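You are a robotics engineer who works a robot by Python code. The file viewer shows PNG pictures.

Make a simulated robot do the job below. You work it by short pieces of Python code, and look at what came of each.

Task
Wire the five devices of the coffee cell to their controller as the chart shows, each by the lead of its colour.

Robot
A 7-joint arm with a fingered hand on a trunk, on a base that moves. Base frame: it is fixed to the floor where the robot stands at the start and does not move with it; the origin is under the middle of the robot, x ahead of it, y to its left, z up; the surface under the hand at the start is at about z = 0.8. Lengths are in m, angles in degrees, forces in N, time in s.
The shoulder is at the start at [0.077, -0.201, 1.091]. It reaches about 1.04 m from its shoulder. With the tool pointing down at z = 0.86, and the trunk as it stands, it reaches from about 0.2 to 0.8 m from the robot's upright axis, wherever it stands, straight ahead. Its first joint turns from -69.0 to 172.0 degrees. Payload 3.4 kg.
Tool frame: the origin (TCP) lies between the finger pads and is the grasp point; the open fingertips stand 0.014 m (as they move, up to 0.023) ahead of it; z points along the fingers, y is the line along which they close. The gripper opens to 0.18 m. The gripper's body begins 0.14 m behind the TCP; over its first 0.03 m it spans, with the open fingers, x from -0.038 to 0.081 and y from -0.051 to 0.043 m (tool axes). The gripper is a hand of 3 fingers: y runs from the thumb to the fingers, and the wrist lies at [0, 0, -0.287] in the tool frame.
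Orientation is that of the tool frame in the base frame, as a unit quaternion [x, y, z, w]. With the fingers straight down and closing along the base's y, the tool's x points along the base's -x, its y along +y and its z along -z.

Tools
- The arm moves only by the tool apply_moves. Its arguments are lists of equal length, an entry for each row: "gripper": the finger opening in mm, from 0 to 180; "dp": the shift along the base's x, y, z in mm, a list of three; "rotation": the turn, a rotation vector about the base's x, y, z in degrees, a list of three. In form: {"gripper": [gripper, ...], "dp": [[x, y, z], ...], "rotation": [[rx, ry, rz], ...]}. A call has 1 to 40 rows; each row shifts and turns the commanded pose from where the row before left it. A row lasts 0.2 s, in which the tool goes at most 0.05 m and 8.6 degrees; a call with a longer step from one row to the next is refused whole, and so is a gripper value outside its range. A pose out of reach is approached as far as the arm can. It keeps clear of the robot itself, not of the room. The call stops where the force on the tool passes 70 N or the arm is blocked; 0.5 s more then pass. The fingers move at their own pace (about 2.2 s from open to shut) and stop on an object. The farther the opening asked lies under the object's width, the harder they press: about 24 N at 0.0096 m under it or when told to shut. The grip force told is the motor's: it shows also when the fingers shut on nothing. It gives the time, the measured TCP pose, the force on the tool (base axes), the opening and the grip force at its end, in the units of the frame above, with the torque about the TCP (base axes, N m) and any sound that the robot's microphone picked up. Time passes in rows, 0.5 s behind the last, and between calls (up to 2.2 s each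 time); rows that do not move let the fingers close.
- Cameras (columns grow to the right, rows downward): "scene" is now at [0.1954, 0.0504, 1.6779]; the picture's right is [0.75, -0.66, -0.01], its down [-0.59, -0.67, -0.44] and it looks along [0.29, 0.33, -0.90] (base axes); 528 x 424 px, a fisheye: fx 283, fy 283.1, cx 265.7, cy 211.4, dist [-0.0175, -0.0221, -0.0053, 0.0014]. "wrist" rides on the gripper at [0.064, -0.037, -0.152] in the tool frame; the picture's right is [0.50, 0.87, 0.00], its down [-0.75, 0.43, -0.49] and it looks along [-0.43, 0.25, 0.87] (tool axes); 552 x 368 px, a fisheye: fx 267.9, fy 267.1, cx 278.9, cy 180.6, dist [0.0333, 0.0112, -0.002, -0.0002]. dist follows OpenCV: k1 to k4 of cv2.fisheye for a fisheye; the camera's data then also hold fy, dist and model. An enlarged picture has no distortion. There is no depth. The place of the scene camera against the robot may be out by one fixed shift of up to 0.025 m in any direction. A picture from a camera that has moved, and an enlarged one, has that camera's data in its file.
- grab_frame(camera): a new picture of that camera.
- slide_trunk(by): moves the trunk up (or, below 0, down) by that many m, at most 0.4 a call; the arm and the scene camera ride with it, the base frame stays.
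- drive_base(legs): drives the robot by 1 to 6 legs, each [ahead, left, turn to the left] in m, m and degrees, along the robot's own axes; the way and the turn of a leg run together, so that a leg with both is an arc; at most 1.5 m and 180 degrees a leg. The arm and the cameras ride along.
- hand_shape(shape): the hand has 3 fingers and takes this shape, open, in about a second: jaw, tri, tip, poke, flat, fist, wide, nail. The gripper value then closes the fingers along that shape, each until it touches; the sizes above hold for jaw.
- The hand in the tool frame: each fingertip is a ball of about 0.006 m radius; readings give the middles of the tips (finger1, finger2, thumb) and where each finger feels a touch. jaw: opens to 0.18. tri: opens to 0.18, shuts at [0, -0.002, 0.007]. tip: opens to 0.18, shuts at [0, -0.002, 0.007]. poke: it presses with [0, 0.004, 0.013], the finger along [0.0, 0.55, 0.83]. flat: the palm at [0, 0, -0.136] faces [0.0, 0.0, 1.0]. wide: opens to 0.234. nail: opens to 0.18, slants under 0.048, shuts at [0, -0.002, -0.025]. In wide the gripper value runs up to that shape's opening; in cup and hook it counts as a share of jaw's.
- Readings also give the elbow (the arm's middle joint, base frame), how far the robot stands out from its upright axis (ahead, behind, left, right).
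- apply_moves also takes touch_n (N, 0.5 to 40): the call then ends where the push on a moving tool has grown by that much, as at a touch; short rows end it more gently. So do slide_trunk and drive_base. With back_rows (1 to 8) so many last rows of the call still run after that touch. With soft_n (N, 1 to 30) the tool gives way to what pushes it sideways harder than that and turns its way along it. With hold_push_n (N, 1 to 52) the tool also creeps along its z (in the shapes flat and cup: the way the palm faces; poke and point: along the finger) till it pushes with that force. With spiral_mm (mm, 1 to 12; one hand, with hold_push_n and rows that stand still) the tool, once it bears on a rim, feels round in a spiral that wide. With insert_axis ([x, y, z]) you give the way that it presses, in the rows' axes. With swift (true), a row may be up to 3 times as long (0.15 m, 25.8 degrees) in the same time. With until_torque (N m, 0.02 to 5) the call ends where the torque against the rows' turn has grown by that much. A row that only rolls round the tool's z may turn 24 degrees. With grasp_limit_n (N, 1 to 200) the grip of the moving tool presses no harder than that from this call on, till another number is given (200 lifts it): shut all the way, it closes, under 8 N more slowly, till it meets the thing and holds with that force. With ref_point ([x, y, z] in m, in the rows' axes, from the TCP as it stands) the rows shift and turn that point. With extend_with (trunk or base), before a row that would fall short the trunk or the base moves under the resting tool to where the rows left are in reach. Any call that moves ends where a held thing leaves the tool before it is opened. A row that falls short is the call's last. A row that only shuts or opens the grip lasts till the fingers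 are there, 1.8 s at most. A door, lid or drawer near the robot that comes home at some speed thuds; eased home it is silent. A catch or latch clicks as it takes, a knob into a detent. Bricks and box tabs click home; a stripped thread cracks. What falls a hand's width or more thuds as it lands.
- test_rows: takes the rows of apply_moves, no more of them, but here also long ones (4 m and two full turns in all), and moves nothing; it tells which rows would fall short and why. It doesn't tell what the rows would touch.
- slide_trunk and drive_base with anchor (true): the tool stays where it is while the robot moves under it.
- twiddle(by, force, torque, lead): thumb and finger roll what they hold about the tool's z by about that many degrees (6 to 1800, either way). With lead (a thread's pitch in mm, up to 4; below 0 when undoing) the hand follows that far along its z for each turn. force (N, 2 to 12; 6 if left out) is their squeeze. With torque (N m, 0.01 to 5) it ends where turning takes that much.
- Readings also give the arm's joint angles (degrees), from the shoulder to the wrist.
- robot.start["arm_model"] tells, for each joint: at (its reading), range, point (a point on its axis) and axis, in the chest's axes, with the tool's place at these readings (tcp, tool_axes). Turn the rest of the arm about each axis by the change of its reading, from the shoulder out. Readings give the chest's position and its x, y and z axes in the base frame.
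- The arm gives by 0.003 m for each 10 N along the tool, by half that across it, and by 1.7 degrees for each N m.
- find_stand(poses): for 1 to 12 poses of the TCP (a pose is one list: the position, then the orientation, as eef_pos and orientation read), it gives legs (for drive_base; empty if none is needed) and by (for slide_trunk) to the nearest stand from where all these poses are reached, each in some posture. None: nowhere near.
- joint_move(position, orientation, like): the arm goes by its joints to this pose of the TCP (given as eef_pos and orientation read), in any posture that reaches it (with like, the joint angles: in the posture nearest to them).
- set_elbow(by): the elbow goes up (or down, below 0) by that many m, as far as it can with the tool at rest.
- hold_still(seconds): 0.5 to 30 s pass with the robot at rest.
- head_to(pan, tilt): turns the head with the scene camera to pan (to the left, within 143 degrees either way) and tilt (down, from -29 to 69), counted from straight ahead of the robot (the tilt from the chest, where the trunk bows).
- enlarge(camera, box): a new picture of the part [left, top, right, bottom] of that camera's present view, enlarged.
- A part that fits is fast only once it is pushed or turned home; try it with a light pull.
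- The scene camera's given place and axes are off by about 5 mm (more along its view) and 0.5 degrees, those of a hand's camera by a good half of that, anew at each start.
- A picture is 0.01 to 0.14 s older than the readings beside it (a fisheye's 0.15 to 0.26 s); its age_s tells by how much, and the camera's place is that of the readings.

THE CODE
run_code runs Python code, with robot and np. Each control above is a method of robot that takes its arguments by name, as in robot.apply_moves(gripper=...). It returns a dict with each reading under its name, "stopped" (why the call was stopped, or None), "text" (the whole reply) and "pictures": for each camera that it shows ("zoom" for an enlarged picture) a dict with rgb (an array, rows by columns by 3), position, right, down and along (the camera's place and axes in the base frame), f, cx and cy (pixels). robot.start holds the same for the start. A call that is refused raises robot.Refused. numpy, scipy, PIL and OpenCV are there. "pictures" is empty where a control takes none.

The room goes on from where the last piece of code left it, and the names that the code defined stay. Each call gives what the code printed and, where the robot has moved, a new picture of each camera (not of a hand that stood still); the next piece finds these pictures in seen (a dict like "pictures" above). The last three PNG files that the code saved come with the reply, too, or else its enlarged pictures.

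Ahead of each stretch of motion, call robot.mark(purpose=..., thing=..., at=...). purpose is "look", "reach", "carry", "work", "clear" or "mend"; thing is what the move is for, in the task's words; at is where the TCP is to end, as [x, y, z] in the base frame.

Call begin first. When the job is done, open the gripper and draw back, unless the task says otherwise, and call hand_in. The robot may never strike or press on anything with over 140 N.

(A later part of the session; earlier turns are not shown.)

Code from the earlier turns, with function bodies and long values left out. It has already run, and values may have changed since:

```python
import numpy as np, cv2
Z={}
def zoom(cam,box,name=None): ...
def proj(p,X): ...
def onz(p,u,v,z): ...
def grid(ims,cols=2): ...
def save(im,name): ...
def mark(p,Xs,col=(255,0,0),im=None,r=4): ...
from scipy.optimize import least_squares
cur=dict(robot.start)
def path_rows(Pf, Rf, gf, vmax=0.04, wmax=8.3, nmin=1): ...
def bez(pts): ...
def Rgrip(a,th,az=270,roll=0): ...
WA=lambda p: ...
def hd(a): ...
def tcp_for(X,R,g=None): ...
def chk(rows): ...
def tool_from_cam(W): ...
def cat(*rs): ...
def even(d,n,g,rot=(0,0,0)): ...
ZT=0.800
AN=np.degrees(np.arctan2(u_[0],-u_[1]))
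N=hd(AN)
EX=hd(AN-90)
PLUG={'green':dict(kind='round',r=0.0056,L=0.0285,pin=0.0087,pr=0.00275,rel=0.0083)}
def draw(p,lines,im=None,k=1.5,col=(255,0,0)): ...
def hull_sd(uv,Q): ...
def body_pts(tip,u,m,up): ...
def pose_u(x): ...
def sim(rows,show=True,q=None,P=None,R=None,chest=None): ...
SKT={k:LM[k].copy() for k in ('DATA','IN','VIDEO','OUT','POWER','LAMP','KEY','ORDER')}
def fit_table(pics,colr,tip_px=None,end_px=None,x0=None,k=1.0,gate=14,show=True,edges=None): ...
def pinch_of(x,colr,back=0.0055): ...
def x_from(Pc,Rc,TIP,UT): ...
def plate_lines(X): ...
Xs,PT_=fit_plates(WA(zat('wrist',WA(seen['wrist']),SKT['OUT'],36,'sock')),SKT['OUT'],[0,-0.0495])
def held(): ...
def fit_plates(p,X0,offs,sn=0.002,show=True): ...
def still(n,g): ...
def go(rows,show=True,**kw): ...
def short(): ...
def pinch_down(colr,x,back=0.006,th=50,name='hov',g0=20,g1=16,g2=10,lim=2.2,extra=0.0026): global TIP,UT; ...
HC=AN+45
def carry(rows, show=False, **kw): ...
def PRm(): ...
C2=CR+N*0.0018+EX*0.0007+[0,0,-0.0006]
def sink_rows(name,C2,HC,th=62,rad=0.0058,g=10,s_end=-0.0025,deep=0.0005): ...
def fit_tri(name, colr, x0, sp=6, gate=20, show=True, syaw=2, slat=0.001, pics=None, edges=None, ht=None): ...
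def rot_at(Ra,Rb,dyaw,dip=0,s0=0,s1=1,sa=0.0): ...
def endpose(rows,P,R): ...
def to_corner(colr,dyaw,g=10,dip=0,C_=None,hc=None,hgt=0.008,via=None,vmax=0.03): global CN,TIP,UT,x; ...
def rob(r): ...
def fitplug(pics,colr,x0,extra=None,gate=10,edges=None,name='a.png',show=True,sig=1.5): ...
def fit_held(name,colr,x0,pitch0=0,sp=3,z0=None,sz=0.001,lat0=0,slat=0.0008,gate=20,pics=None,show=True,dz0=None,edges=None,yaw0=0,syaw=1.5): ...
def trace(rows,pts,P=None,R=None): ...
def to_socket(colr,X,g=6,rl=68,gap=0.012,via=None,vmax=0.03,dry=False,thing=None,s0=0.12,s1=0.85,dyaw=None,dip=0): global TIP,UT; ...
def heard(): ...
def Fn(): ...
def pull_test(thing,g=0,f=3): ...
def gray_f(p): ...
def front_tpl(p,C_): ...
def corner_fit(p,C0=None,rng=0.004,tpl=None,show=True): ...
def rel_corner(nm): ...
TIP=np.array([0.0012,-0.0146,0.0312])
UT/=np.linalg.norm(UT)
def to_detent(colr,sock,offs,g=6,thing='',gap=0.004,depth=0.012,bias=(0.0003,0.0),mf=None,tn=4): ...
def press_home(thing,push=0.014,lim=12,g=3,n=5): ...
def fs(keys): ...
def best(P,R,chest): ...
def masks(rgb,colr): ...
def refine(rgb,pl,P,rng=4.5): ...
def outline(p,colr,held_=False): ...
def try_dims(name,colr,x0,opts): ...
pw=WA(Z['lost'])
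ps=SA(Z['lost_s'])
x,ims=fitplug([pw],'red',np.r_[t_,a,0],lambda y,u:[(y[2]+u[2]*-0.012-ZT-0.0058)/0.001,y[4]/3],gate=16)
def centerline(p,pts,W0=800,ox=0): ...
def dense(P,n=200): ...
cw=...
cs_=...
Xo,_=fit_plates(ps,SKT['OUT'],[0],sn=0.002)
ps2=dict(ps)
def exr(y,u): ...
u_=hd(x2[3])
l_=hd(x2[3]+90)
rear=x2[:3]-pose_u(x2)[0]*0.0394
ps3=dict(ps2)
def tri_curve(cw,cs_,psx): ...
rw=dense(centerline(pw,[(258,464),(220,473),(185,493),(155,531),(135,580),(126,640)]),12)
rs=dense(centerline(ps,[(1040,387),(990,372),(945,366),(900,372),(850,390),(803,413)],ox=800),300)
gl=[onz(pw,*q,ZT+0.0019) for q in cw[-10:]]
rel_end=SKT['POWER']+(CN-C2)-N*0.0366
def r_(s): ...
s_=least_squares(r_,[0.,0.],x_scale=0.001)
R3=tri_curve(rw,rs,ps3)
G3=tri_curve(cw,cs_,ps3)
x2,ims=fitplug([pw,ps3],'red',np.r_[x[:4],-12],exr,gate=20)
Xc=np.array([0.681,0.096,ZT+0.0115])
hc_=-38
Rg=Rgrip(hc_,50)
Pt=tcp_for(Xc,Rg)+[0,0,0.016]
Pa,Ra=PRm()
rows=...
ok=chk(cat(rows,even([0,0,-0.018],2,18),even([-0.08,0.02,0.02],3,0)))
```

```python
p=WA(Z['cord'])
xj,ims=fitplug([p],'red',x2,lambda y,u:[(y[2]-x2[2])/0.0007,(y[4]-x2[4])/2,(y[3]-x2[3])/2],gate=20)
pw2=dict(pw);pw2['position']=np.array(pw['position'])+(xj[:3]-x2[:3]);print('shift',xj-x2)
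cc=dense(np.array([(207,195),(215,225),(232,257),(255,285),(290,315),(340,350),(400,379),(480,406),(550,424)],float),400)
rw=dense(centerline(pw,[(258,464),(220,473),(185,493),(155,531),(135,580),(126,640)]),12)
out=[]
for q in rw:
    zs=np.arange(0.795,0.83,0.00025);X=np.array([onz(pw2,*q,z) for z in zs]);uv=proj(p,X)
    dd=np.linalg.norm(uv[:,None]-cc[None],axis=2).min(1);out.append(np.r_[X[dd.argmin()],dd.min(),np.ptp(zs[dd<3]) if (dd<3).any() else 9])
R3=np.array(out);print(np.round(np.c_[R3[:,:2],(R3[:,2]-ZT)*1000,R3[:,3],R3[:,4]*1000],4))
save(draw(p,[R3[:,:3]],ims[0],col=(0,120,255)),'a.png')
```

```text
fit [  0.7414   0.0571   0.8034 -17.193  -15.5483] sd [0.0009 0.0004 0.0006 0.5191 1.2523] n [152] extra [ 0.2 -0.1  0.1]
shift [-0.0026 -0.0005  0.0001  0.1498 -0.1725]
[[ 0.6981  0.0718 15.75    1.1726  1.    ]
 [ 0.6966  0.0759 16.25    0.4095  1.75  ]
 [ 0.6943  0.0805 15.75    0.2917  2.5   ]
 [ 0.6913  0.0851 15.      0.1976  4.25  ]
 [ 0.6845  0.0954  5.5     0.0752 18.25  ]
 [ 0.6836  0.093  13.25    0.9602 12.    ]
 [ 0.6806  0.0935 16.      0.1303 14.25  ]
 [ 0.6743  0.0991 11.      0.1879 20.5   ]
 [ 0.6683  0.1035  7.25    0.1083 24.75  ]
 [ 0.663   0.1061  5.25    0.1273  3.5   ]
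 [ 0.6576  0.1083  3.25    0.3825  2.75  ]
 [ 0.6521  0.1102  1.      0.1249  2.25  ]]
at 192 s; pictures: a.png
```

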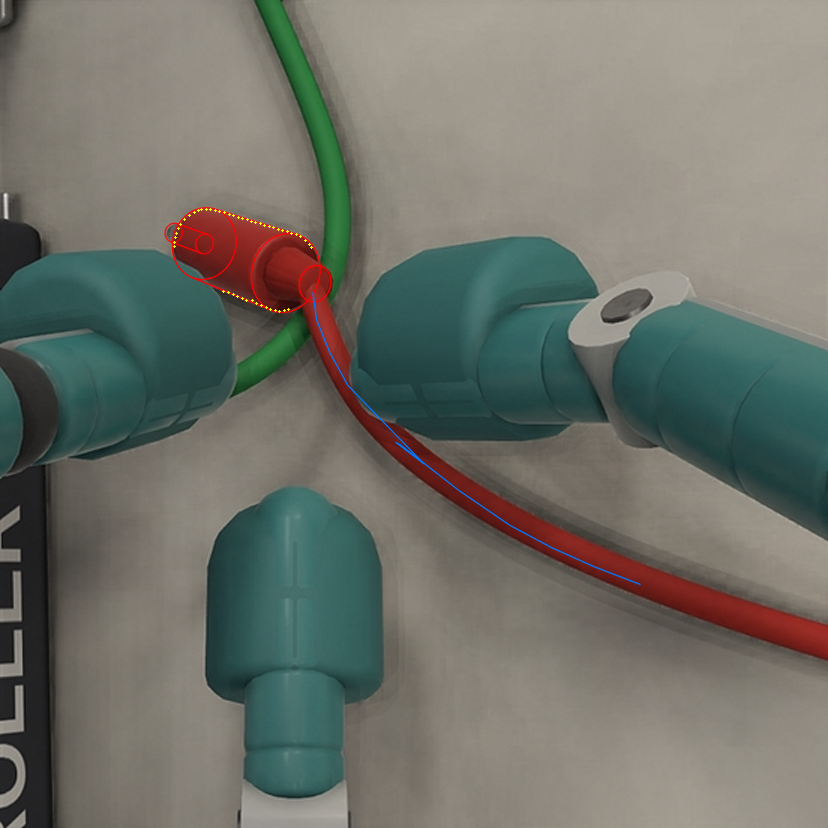

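```python
Pc,Rc=tool_from_cam(Z['cord']);Xc=np.array([0.683,0.0937,ZT+0.0092]);d=tcp_for(Xc,Rc,np.array([0,0.0073,0.007]))-Pc;print(d)
go(cat(even([d[0],d[1],d[2]*0.4],1,18),even([0,0,d[2]*0.6],2,18)),False,touch_n=2.5);short()
go(still(2,0),False,grasp_limit_n=6);short()
Z['cord2']=zoom('wrist',[225,85,375,235]);save(Z['cord2']['rgb'],'b.png')
if held():
    Pa,Ra=PRm();Pt=Pa+[-0.075,0.012,0.001];robot.mark(purpose="mend",thing="red plug, drawn clear of the green lead",at=list(Pt))
    rows=cat(path_rows(bez([Pa,Pa+[-0.01,0.002,0.035],Pt+[0.03,-0.005,0.03],Pt]),rot_at(Ra,Rgrip(-15,50),23),lambda s:0,0.015),still(1,20),even([0,0,0.014],1,20),still(1,20))
    print(carry(rows));short()
    Z['far']=zoom('wrist',[190,50,340,200]);save(Z['far']['rgb'],'a.png')
```

```text
[ 0.0025 -0.0031 -0.0192]
 t 193.3 P [0.6824, 0.0951, 0.8195] F [-0.5, -0.4, -0.8] open 0.0184 grip 0.1 tips [[14.0, 7.7, 7.0], [-13.5, 7.2, 6.5], [1.0, -16.2, 7.1]] [] 
 t 194.9 P [0.6828, 0.0949, 0.8191] F [-0.5, -0.3, -0.3] open 0.0 grip 6.2 tips [[6.0, 3.5, 9.1], [-6.2, 4.3, 9.4], [-0.3, -4.0, 9.6]] ['mean force: [0.12, -0.18, 0.02]']
at 195 s; pictures: scene, wrist, b.png
```

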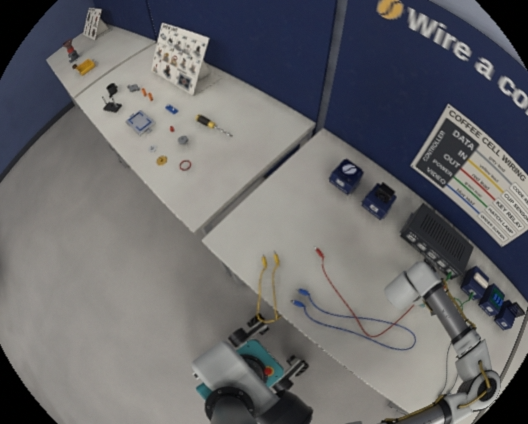

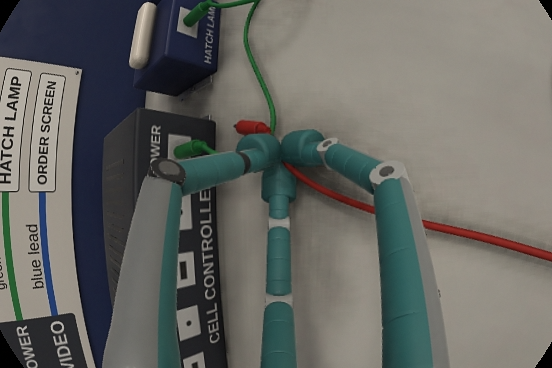

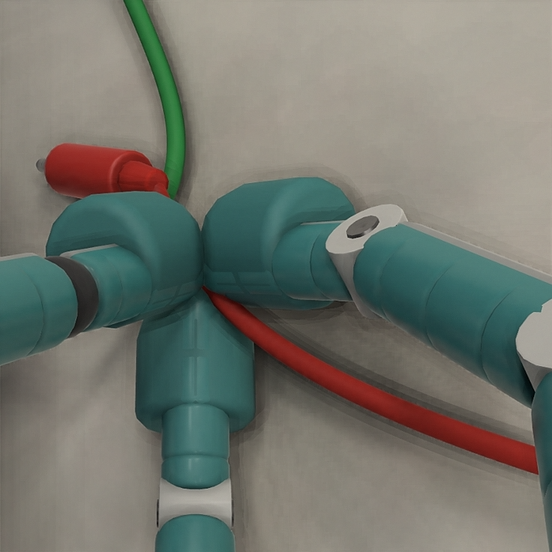

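```python
Pa,Ra=PRm();Pt=Pa+[-0.08,0.012,0.002];robot.mark(purpose="mend",thing="red plug, drawn clear of the green lead",at=list(Pt))
rows=cat(path_rows(bez([Pa,Pa+[-0.01,0.002,0.03],Pt+[0.03,-0.005,0.025],Pt]),rot_at(Ra,Rgrip(-15,50),23),lambda s:0,0.015),still(1,0))
print(carry(rows));short()
Z['far']=zoom('wrist',[190,50,370,230]);save(Z['far']['rgb'],'a.png')
```

```text
ok
 t 197.5 P [0.6016, 0.1048, 0.8214] F [-0.6, -0.5, 0.2] open 0.0 grip 6.0 tips [[4.6, 4.1, 9.2], [-5.9, 5.3, 8.6], [-0.1, -2.6, 9.5]] []
at 198 s; pictures: scene, wrist, a.png
```

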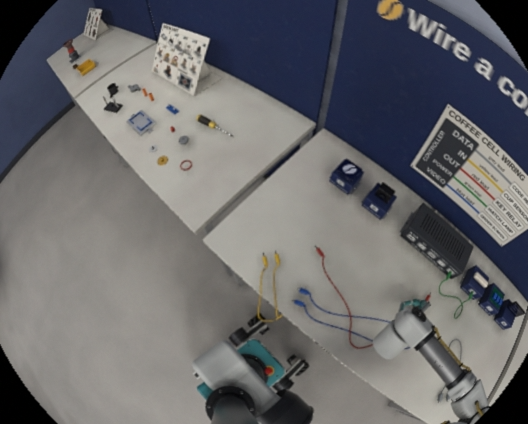

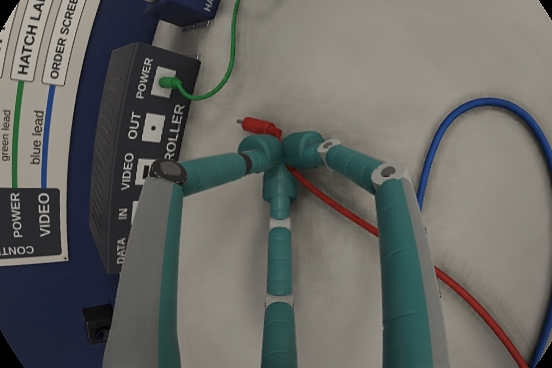

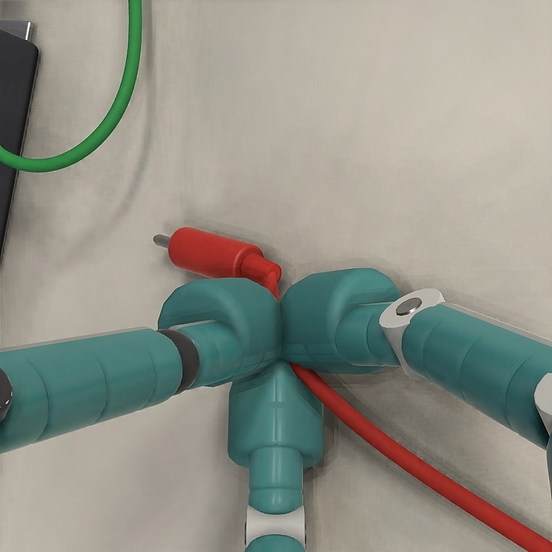

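```python
p=WA(Z['far'])
t_=onz(p,154,238,0.804);e_=onz(p,275,271,0.812);a=np.degrees(np.arctan2(*(t_-e_)[1::-1]))
xg,ims=fitplug([p],'red',np.r_[t_,a,-8],lambda y,u:[(y[2]-u[2]*0.013-0.0058-ZT)/0.001,(y[4]+8)/8],gate=16);save(ims[0],'b.png')
xg[2]=0.8058;xg[4]=0
Pa,Ra=PRm();Rg=Rgrip(xg[3],50);Pt=tcp_for(pinch_of(xg,'red',0.010),Rg)+[0,0,0.014]
rows=cat(still(1,20),path_rows(bez([Pa,Pa+[0,0,0.018],Pt+[0,0,0.006],Pt]),rot_at(Ra,Rg,xg[3]+15),lambda s:20,0.02),still(1,20))
if chk(rows):
    robot.mark(purpose="reach",thing="first plug of the red lead",at=list(Pt-[0,0,0.014]))
    go(rows,False);short();print(cur['joint angles'])
    Z['hov']=zoom('wrist',[240,105,350,215]);x,ims=fit_table([WA(Z['hov'])],'red',x0=xg,gate=30);save(ims[0],'a.png')
```

```text
fit [0.6743 0.0959 0.8061 7.3315 0.1908] sd [0.0013 0.0004 0.0011 0.6796 3.288 ] n [150] extra [0.3 1. ]
6 rows: every row is in reach
 t 200.1 P [0.6447, 0.0913, 0.8289] F [-0.2, 1.0, -0.2] open 0.0199 grip 0.1 tips [[15.4, 9.2, 7.6], [-13.9, 7.8, 7.0], [-0.6, -17.5, 8.2]] [] 
[125.5, 65.7, -123.8, 125.3, -137.6, 49.4, 73.0]
fit [ 0.6741  0.0977  0.806   6.0791 -0.0014] sd [0.0002 0.0003 0.0003 0.422  0.0999] n [321] extra [ 0.6 -0. ]
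at 200 s; pictures: scene, wrist, b.png, a.png
```

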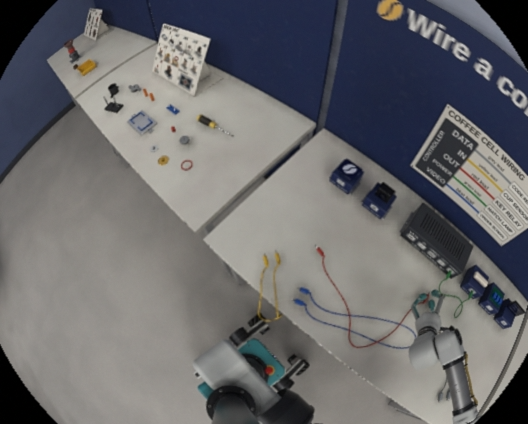

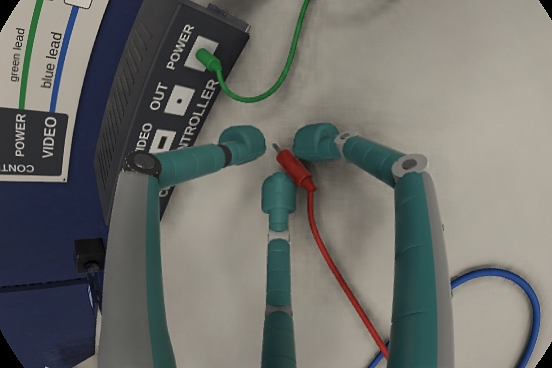

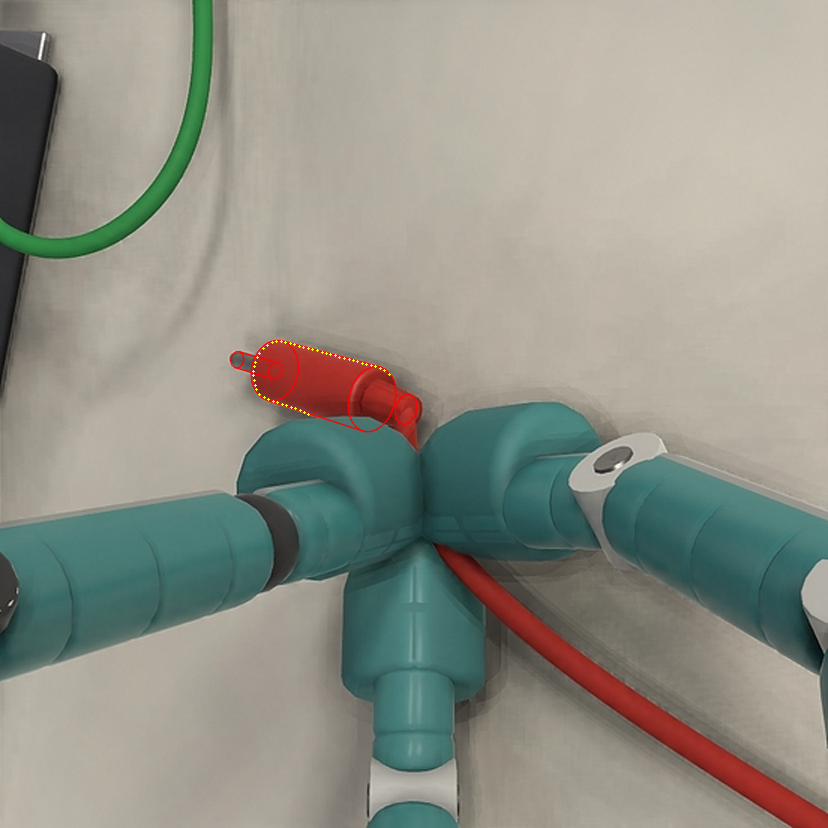

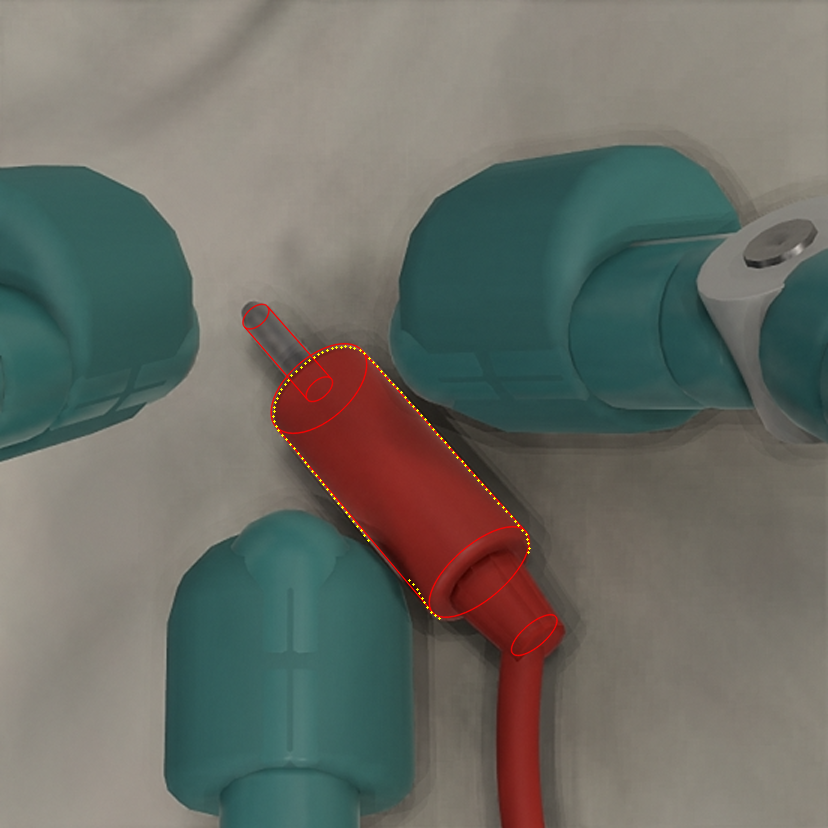

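```python
x=pinch_down('red',x,back=0.0095)
rl0=np.degrees(np.arctan2(UT[2],-UT[1]));bt=(TIP-np.array([0,0.005,0.0065]))@UT;print('pinch from rear',round(39.4-bt*1000,1))
if held() and abs(rl0-50)<4 and 0.028<bt<0.0345:
    via=lambda Pa,Pt:[Pa+[0,0,0.08],Pt-hd(HC-45)*0.08+[0,0,0.025]]
    s=to_corner('red',45,via=via,vmax=0.03);print(s);rel_corner('cor')
```

```text
t 202.1 P [0.6427, 0.0933, 0.8176] F [-0.3, 0.0, 3.7] open 0.0191 grip 0.1 tips [[13.7, 7.1, 6.5], [-14.1, 7.2, 7.2], [-0.6, -17.5, 8.2]] ['touch: [[0.012, 0.0094, 0.0146], [-0.0117, 0.0097, 0.0151], -]'] stopped in row 7: the force on the tool changed by as much as was asked; the commanded pose now lies on the row's line, as far along as the tool got
 t 203.4 P [0.6423, 0.0971, 0.8147] F [-0.2, 0.5, 1.4] open 0.0139 grip 2.2 tips [[11.1, 3.8, 5.9], [-11.4, 4.4, 6.9], [-0.2, -10.9, 6.1]] ['mean force: [-0.05, 0.43, 1.43]', 'touch: [[0.0074, 0.0048, 0.0077], [-0.0075, 0.0048, 0.0094], -]'] 
fit [0.6743 0.0971 0.8065 4.7807 0.1401] sd [0.0004 0.0003 0.0006 0.4133 0.4825] n [180] extra [-2.4  0.3  0.5  0.7]
 TIP [  2.6236 -14.8668  29.2231] rel lean 49.8 pinch behind tip 29.7 above axis 0.2 lat -1.9
pinch from rear 9.2
11 rows: every row is in reach
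false stop in row 3
 t 204.4 P [0.6428, 0.0939, 0.822] F [-0.4, -0.8, 0.1] open 0.0135 grip 2.1 tips [[11.6, 5.7, 6.1], [-10.8, 4.9, 7.2], [-0.2, -10.9, 6.1]] ['touch: [[0.0057, 0.006, 0.007], [-0.0062, 0.0049, 0.0071], -]'] stopped in row 3: the held thing left the tool; the commanded pose is now the measured one
 t 207.0 P [0.7772, 0.0483, 0.9013] F [0.3, 0.2, 0.2] open 0.0135 grip 2.7 tips [[11.3, 6.3, 5.7], [-10.8, 4.9, 7.2], [-0.2, -10.9, 6.1]] ['touch: [[0.0051, 0.0062, 0.008], [-0.006, 0.0063, 0.0069], -]'] 
[107.3, 61.2, -107.1, 72.3, -40.0, 47.7, -63.0]
fit [ 0.7986  0.0706  0.8894 49.6435 -1.3851] sd [0.0005 0.0006 0.0014 1.1    2.3866] n [134] extra [-1.8 -0.2  1.5 -0.2]
 TIP [  2.6244 -12.3204  30.664 ] rel lean 51.3 pinch behind tip 30.2 above axis 1.1 lat -1.4
corner shift right,fwd,up [1.49 1.3  0.1 ] corr [0.977 0.914]
ok
 fingers vs corner: along, left, up [-1.9  1.7 11.5]
at 207 s; pictures: scene, wrist, a.png
```

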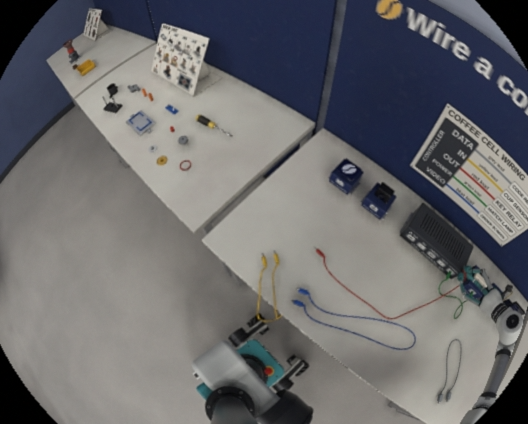

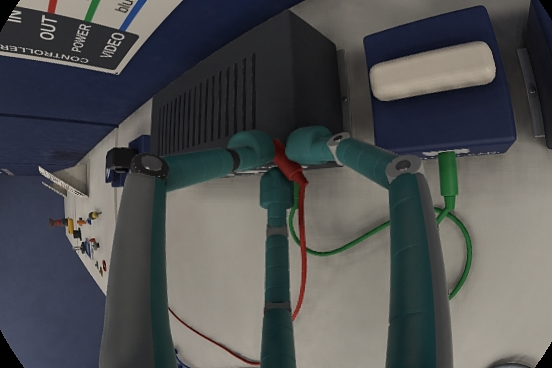

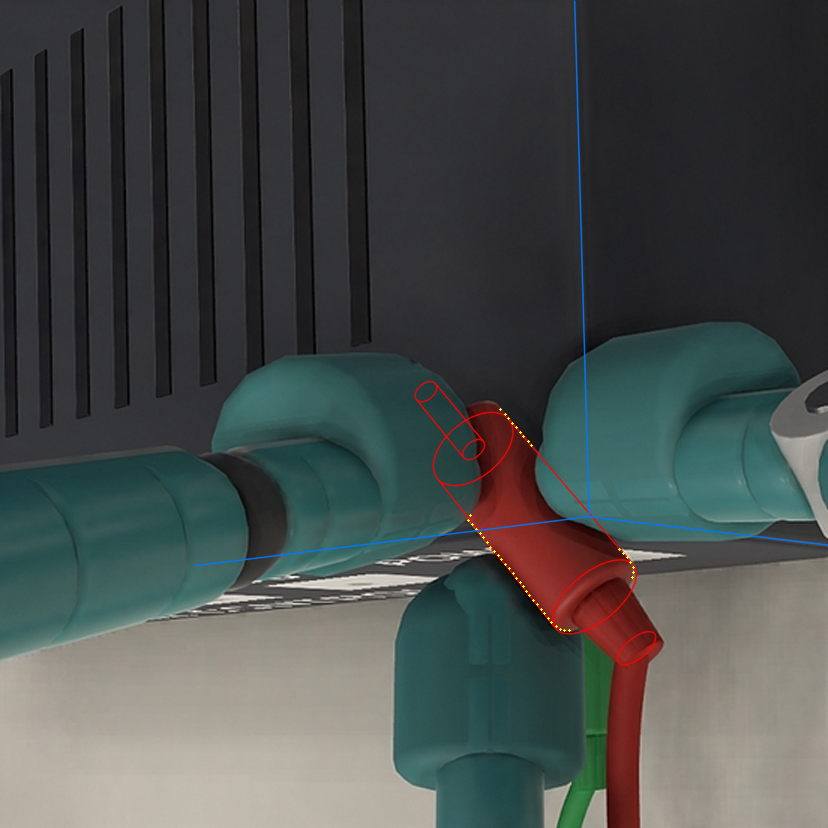

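```python
def best_fit(fn,x0,tries=((0,0),(6,0.003),(-6,-0.003),(12,0.006))):
    # start from several pitches and keep the fit that explains most of the outline
    res=[]
    for dp_,dz in tries:
        y=np.array(x0,float);y[4]+=dp_;y[2]+=dz;out=fn(y);res.append(out)
    return max(res,key=lambda o:o[-1])
def score(name,colr,xx,Q):
    p=WA(Z[name]);u,up=pose_u(xx);sd=hull_sd(proj(p,body_pts(xx[:3],u,PLUG[colr],up)),Q)+0.5;return float(np.exp(-sd**2/3).sum())
def refit_held(name,colr,x0):
    Q=outline(WA(Z[name]),colr,True)
    def fn(y):
        o=fit_held(name,colr,y,x0[4],10,dz0=0.001,gate=25,show=False,edges=[Q]);return (*o,score(name,colr,o[0],Q))
    o=best_fit(fn,x0);return fit_held(name,colr,o[0],x0[4],10,dz0=0.001,gate=6,edges=[Q])
def refit_tri(name,colr,x0,sp=10,**kw):
    Q=outline(WA(Z[name]),colr,True)
    def fn(y):
        o=fit_tri(name,colr,y,sp,25,show=False,edges=[Q],**kw);return (*o,score(name,colr,o[0],Q))
    o=best_fit(fn,x0);return fit_tri(name,colr,o[0],sp,6,edges=[Q],**kw)
def chk_tri(name,colr,x0,box=(215,100,335,220),sp=10):
    global TIP,UT,x
    Z[name]=zoom('wrist',box);x,ims,TIP,UT=refit_tri(name,colr,x0,sp);save(ims[0],'a.png')
    return np.degrees(np.arctan2(UT[2],-UT[1]))
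x,ims,TIP,UT=refit_held('cor','red',x);save(ims[0],'b.png')
def regrip(colr,Cn,hc,bt=None):
    global TIP,UT
    bt=bt or (TIP-np.array([0,0.005,0.0065]))@UT
    rows=sink_rows('cor',Cn,hc,s_end=-0.0005,deep=0.002)
    robot.mark(purpose="work",thing=f"{colr} plug: deepen the grip on the controller's corner",at=list(endpose(rows,*PRm())[0]))
    go(rows,False);short()
    rl=chk_tri('cor3n',colr,np.r_[Cn+hd(hc)*bt+[0,0,0.0058],hc-2,2])
    return rl
rl=regrip('red',CN,HC);rel_corner('cor3n')
if rl>56 and held():
    T0,U0=TIP,UT;go(still(2,6),False,grasp_limit_n=5.5);short()
```

```text
fit [ 0.7983  0.0707  0.8887 50.3568 -2.8407] sd [0.0006 0.0006 0.0015 1.1907 2.5806] n [131] extra [-1.8 -0.1  1.1  0.1]
 TIP [  2.2807 -11.7017  30.9936] rel lean 52.8 pinch behind tip 30.1 above axis 1.1 lat -1.4
step1 [ 3.4836  1.3108 -3.242 ] step2 [-0.6447 -1.8443 -8.6478]
 t 208.6 P [0.7806, 0.0458, 0.8898] F [0.9, 0.4, 2.1] open 0.0142 grip 3.0 tips [[10.3, 5.4, 5.7], [-11.3, 4.2, 6.8], [-0.2, -11.7, 7.5]] ['touch: [[0.0051, 0.0042, 0.006], [-0.0055, 0.0035, 0.0066], [0.001, -0.0059, 0.0087]]'] 
fit [ 0.8056  0.0687  0.8911 44.6611  5.8183] sd [0.0004 0.0007 0.0007 0.875  1.4114] n [195] extra [-2.  -0.   2.8 -1.4]
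 TIP [  5.646  -15.9146  29.1093] rel lean 56.3 fingers behind tip 31.0 above axis -4.5
 fingers vs corner: along, left, up [ 1.4 -0.5  0.6]
 t 209.1 P [0.7804, 0.0461, 0.8897] F [0.5, 0.9, 1.5] open 0.0135 grip 5.7 tips [[10.2, 3.9, 6.0], [-10.1, 4.2, 5.9], [0.1, -11.6, 5.7]] ['mean force: [-0.09, 0.5, 1.45]', 'touch: [[0.0064, 0.003, 0.006], [-0.0062, 0.004, 0.0073], [0.0014, -0.0072, 0.0073]]']
at 209 s; pictures: scene, wrist, b.png, a.png
```

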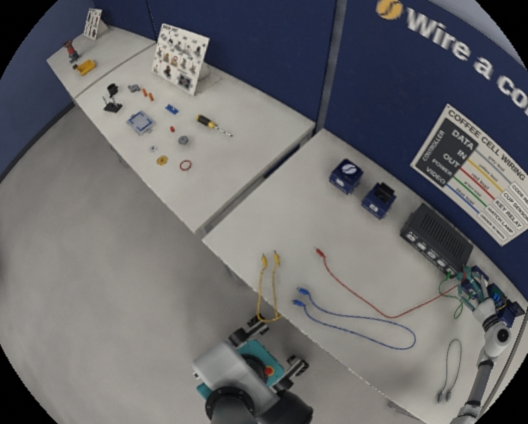

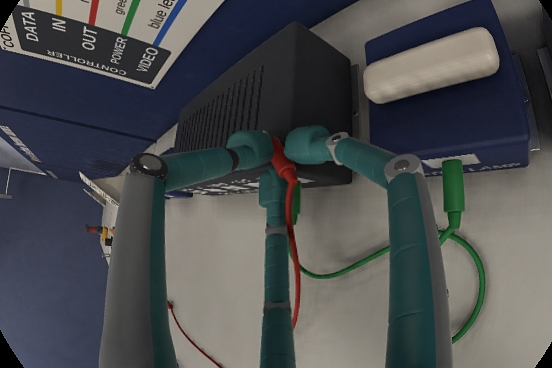

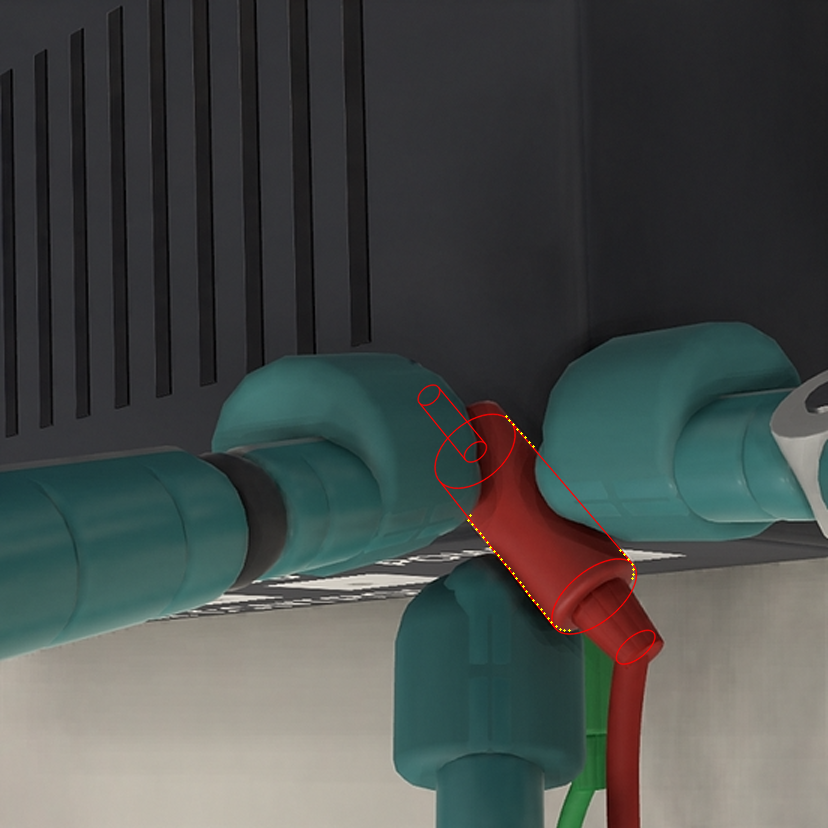

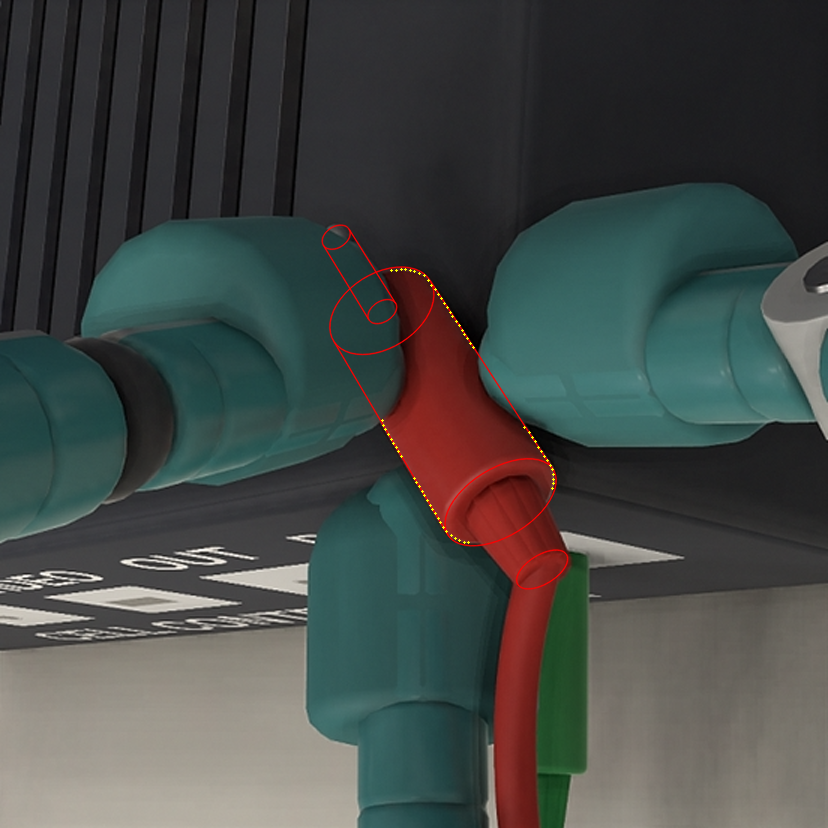

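```python
def measure3(colr,sock,offs,name='pre',box=(205,85,335,215),sp=8,gate=25,**kw):
    global TIP,UT,Xs,x
    Z[name]=zoom('wrist',box);Pc,Rc=tool_from_cam(Z[name]);p=WA(Z[name]);x0=x_from(Pc,Rc,TIP,UT)
    x,ims,TIP,UT=refit_tri(name,colr,x0,sp,**kw)
    pw=WA(zoom('wrist',[170,60,360,250])) if len(offs)>1 else p
    Xs,PT_=fit_plates(pw,SKT[sock],offs)
    im=ims[0]
    for o in offs: im=draw(p,plate_lines(Xs+EX*o),im,col=(0,120,255))
    d=Xs-x[:3];print('to go: fwd,right,up',np.round([d@N*1000,d@EX*1000,d[2]*1000],2),'yaw err',round(x[3]-AN,1),'pitch',round(x[4],1))
    save(im,'a.png');return d
rl=chk_tri('cor4n','red',x)
via=lambda Pb,Pt:[Pb-hd(HC)*0.05+[0,0,0.012],Pt-N*0.035+[0,0,0.075],Pt-N*0.03+[0,0,0.005]]
r_=to_socket('red',SKT['OUT'],rl=71,via=via,dry=True,vmax=0.025,s1=0.7)
T_=trace(r_,np.array([TIP,[0.02,0.015,0],[0.045,0.03,-0.05]]))
print(np.round(np.c_[(T_[:,1]-SKT['POWER'])@N,(T_[:,1]-SKT['POWER'])@EX,T_[:,1,2]-SKT['POWER'][2]]*1000))
```

```text
fit [ 0.8054  0.0684  0.8903 44.6511  4.3029] sd [0.0004 0.0007 0.0006 0.8376 1.313 ] n [180] extra [-2.2 -0.   2.8 -0.8]
 TIP [  5.9994 -15.138   29.0372] rel lean 57.9 fingers behind tip 30.2 above axis -4.0
13 rows: every row is in reach
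[[ 23. -12.  16.]
 [ 18.  -8.  18.]
 [  8.  -6.  21.]
 [ -3. -11.  24.]
 [-15. -23.  24.]
 [-24. -39.  21.]
 [-31. -54.  15.]
 [-35. -67.   4.]
 [-35. -76.  -9.]
 [-29. -82. -23.]
 [-20. -84. -31.]
 [-15. -84. -32.]
 [-15. -84. -32.]]
err 0.0135 max step [23.  6. 32. 11. 20. 23. 23.] 
 min [  93.   62. -147.   75.  -55.  -48.  -79.] 
 max [130.  76. -96. 124. -21.  41. -41.] 
 end [  99.   63. -123.  119.  -21.  -47.  -68.]
[[  7.  60.  42.]
 [  2.  64.  44.]
 [ -8.  66.  47.]
 [-22.  60.  49.]
 [-38.  44.  48.]
 [-51.  25.  44.]
 [-61.   6.  37.]
 [-67. -11.  25.]
 [-68. -24.  11.]
 [-62. -30.  -3.]
 [-54. -31. -10.]
 [-48. -31. -12.]
 [-48. -31. -12.]]
at 209 s; pictures: scene, wrist, a.png
```

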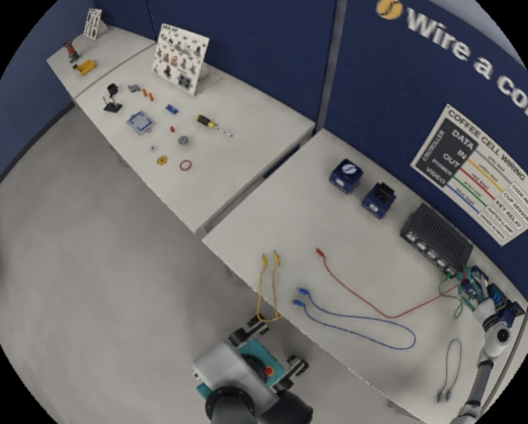

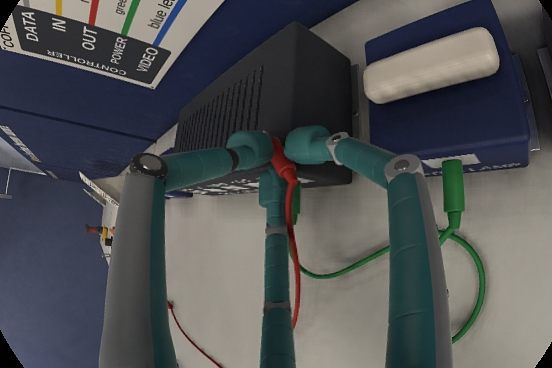

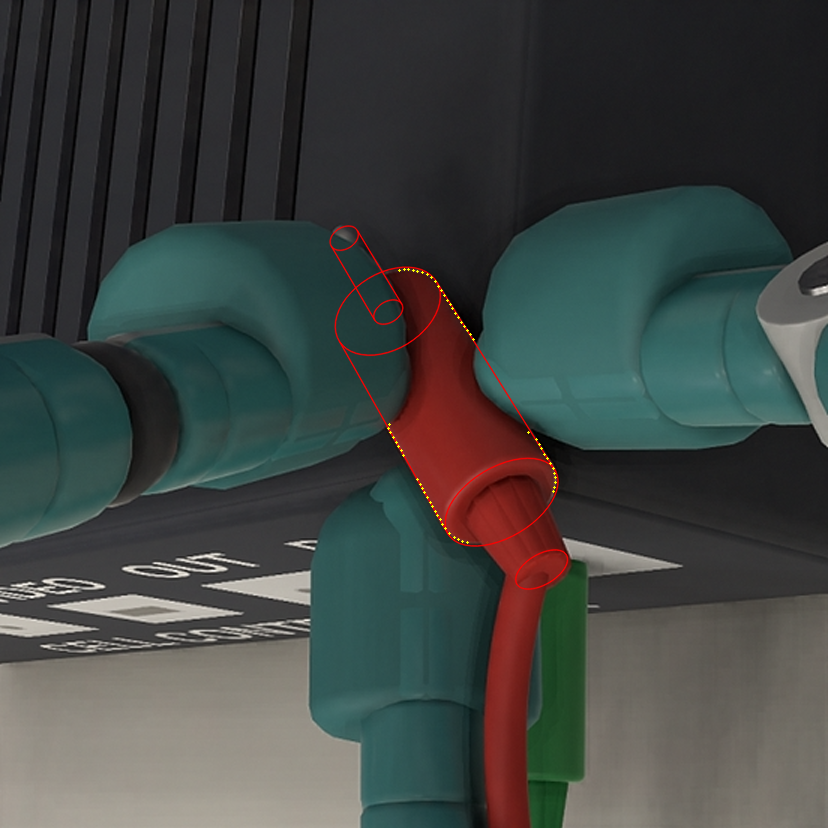

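```python
def settle_guess(TIP,UT):
    piv=TIP-UT*0.029;u=UT*[0.5,1,1];u/=np.linalg.norm(u);return piv*[0.5,1,1]+u*0.029,u
TIP,UT=settle_guess(TIP,UT)
s=to_socket('red',SKT['OUT'],rl=71,via=via,vmax=0.025,s1=0.7,thing='red plug to OUT');print(s)
d=measure3('red','OUT',[0,-0.0495],name='pre')
```

```text
13 rows: every row is in reach
 t 212.3 P [0.7262, 0.1326, 0.8428] F [-0.6, -1.3, 0.5] open 0.0119 grip 5.5 tips [[10.1, 4.6, 6.2], [-10.1, 4.2, 5.9], [0.5, -7.9, 5.9]] ['touch: [[0.006, 0.0036, 0.0056], [-0.006, 0.0043, 0.0059], [0.0011, -0.0046, 0.0082]]'] 
[100.9, 60.4, -126.2, 120.3, -19.0, -52.0, -66.1]
ok
fit [0.761  0.1338 0.841  4.1105 4.5861] sd [0.0008 0.0004 0.0006 0.7755 1.1075] n [129] extra [-1.5 -0.   2.1 -1.1]
 TIP [  4.5918 -10.012   32.7944] rel lean 66.1 fingers behind tip 30.6 above axis -2.3
socket [0.7729 0.135  0.8402] n 0.7826 spacing 1.0001 rot [-0.13 -0.17 -0.23] pts [[15, 0, 12, 11], [0, 15, 3, 12]] med mm 0.011
to go: fwd,right,up [11.95 -0.06 -0.8 ] yaw err -1.7 pitch 4.6
at 212 s; pictures: scene, wrist, a.png
```

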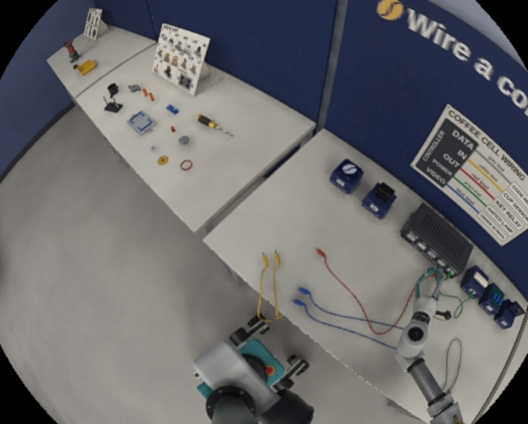

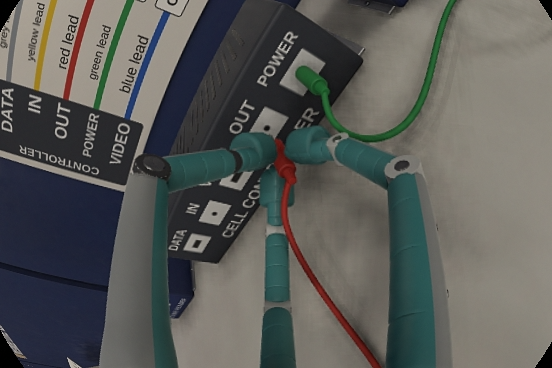

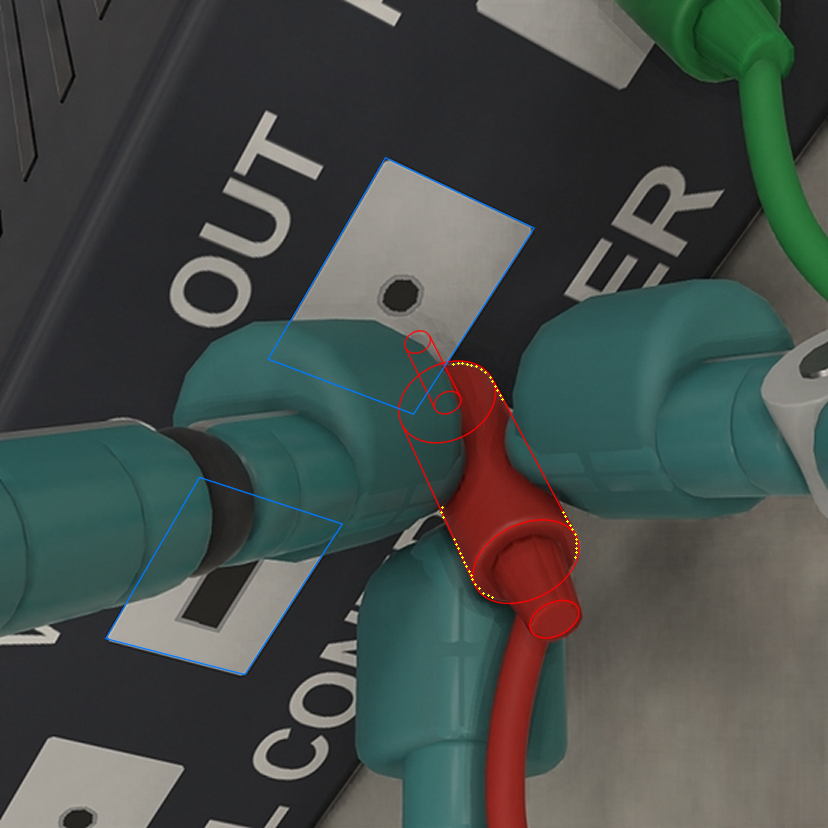

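```python
to_detent('red','OUT',[0,-0.0495],thing='red plug into OUT',depth=0.014,bias=(0.0,-0.0003))
```

```text
t 213.4 P [0.7332, 0.132, 0.8454] F [-0.3, 1.1, -0.8] open 0.0115 grip 4.8 tips [[10.1, 4.6, 6.2], [-10.1, 4.2, 5.9], [0.5, -7.9, 5.9]] ['touch: [[0.0055, 0.0051, 0.0064], [-0.0054, 0.0048, 0.0059], [0.0007, -0.0034, 0.0079]]'] 
fit [ 0.7687  0.1346  0.84    5.694  -0.1139] sd [0.0008 0.0004 0.0006 0.7736 1.102 ] n [132] extra [-1.5 -0.   2.1 -1. ]
 TIP [ 4.5673 -9.8123 32.8166] rel lean 66.4 fingers behind tip 30.5 above axis -2.3
socket [0.771  0.1353 0.8413] n 0.7807 spacing 1.0 rot [ 0.01 -0.03 -0.24] pts [[15, 0, 9, 8], [0, 15, 8, 15]] med mm 0.011
to go: fwd,right,up [ 2.39 -0.5   1.27] yaw err -0.1 pitch -0.1
correct right,up [-0.89  1.05] gap 3.2
 t 215.0 P [0.7415, 0.1331, 0.8444] F [2.3, 0.9, -0.4] open 0.0105 grip 5.2 tips [[10.1, 4.6, 6.2], [-9.7, 3.7, 7.5], [0.5, -7.9, 5.9]] ['touch: [[0.0062, 0.004, 0.0057], [-0.0064, 0.003, 0.0058], [0.0001, -0.0037, 0.0073]]'] stopped in row 6: the force on the tool changed by as much as was asked; the commanded pose now lies on the row's line, as far along as the tool got
travel 7.3 depth by travel 4.1
fit [ 0.775   0.1342  0.8419  4.242  -0.1573] sd [0.0008 0.0004 0.0006 0.7825 1.0697] n [129] extra [-1.7 -0.   2.8 -1.2]
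 TIP [ 5.5399 -9.9656 32.8059] rel lean 66.5 fingers behind tip 29.9 above axis -2.6
socket [0.7698 0.1339 0.8416] n 0.7794 spacing 0.9956 rot [-0.16 -0.   -0.36] pts [[15, 0, 6, 1], [12, 15, 15, 13]] med mm 0.009
to go: fwd,right,up [-5.22 -0.2  -0.3 ] yaw err -1.5 pitch -0.2
at 215 s; pictures: scene, wrist, a.png
```

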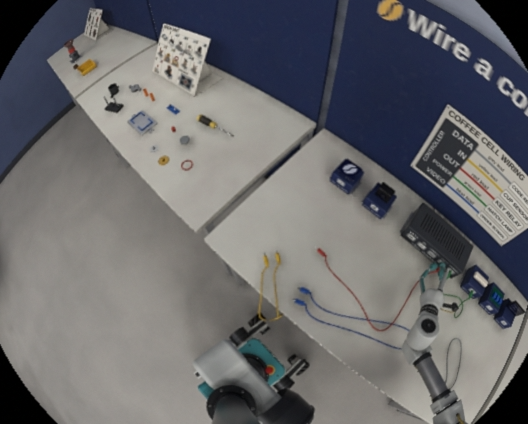

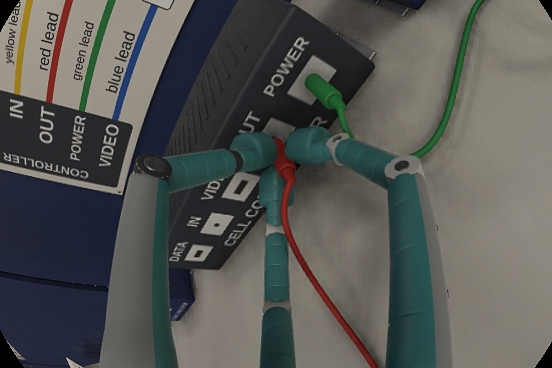

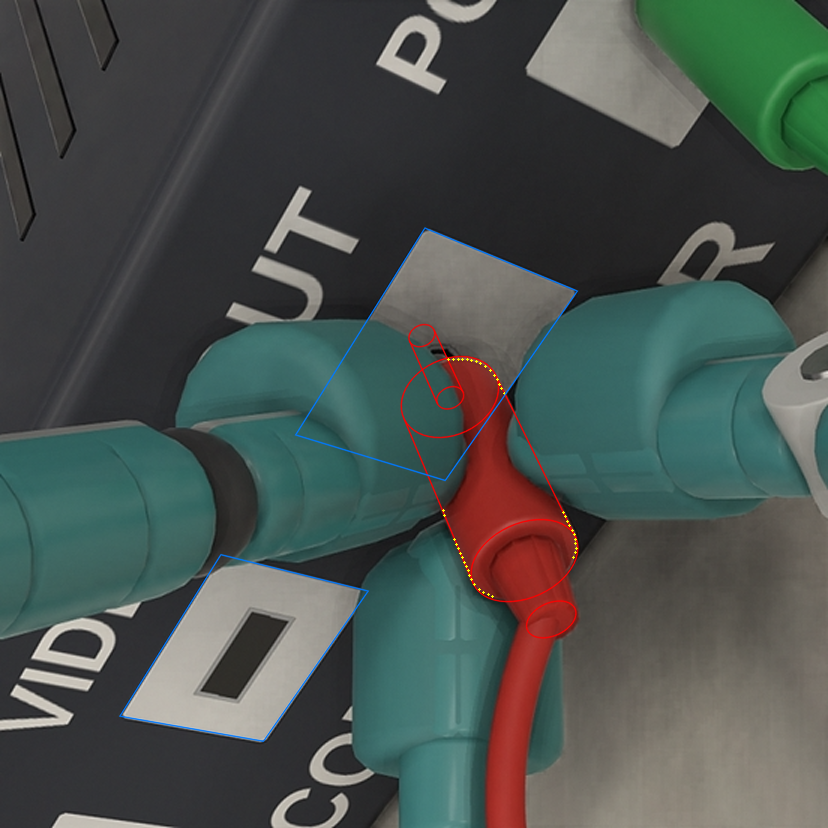

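```python
robot.mark(purpose="work",thing="red plug into OUT",at=list(PRm()[0]+N*0.007))
go(even(N*0.0012,1,14),False);short()
Z['rel']=zoom('wrist',[205,85,335,215]);p=WA(Z['rel']);Pc,Rc=tool_from_cam(Z['rel'])
Xs2,_=fit_plates(WA(zoom('wrist',[170,60,360,250])),SKT['OUT'],[0,-0.0495])
def fit_insock(name,colr,Xh,depth0,gate=25):
    p=WA(Z[name]);Q=outline(p,colr,True)
    def ex(y,u):
        t=((y[:3]-Xh)@N)/(u@N);e=y[:3]-u*t-Xh
        return [(e@EX)/0.0004,e[2]/0.0004,(y[3]-AN)/4,y[4]/8,(t-depth0)/0.004]+([y[5]/3] if len(y)>5 else [])
    x0=np.r_[Xh+N*depth0,AN,0]
    xx,ims=fitplug([p],colr,x0,ex,gate=gate,edges=[Q]);print(' depth mm',round((xx[:3]-Xh)@N*1000,1),'yaw',round(xx[3]-AN,1),'pitch',round(xx[4],1))
    return xx,draw(p,plate_lines(Xh),ims[0],col=(0,120,255))
xx,im=fit_insock('rel','red',Xs2,0.006);save(im,'a.png')
```

```text
t 215.8 P [0.7414, 0.1327, 0.8439] F [-0.3, -0.1, 0.0] open 0.0132 grip 0.1 tips [[10.7, 6.4, 7.2], [-11.5, 6.1, 8.5], [0.3, -13.1, 6.9]] ['touch: [[0.0057, 0.005, 0.0067], -, -]'] 
socket [0.7697 0.1342 0.8415] n 0.7793 spacing 0.9953 rot [-0.12  0.02 -0.31] pts [[15, 0, 5, 2], [15, 15, 15, 15]] med mm 0.011
fit [0.7749 0.1345 0.8418 5.2826 0.9807] sd [0.0007 0.0003 0.0003 0.9627 1.3288] n [181] extra [ 0.4  0.4 -0.1  0.1 -0.2]
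 depth mm 5.2 yaw -0.5 pitch 1.0
at 216 s; pictures: scene, wrist, a.png
```

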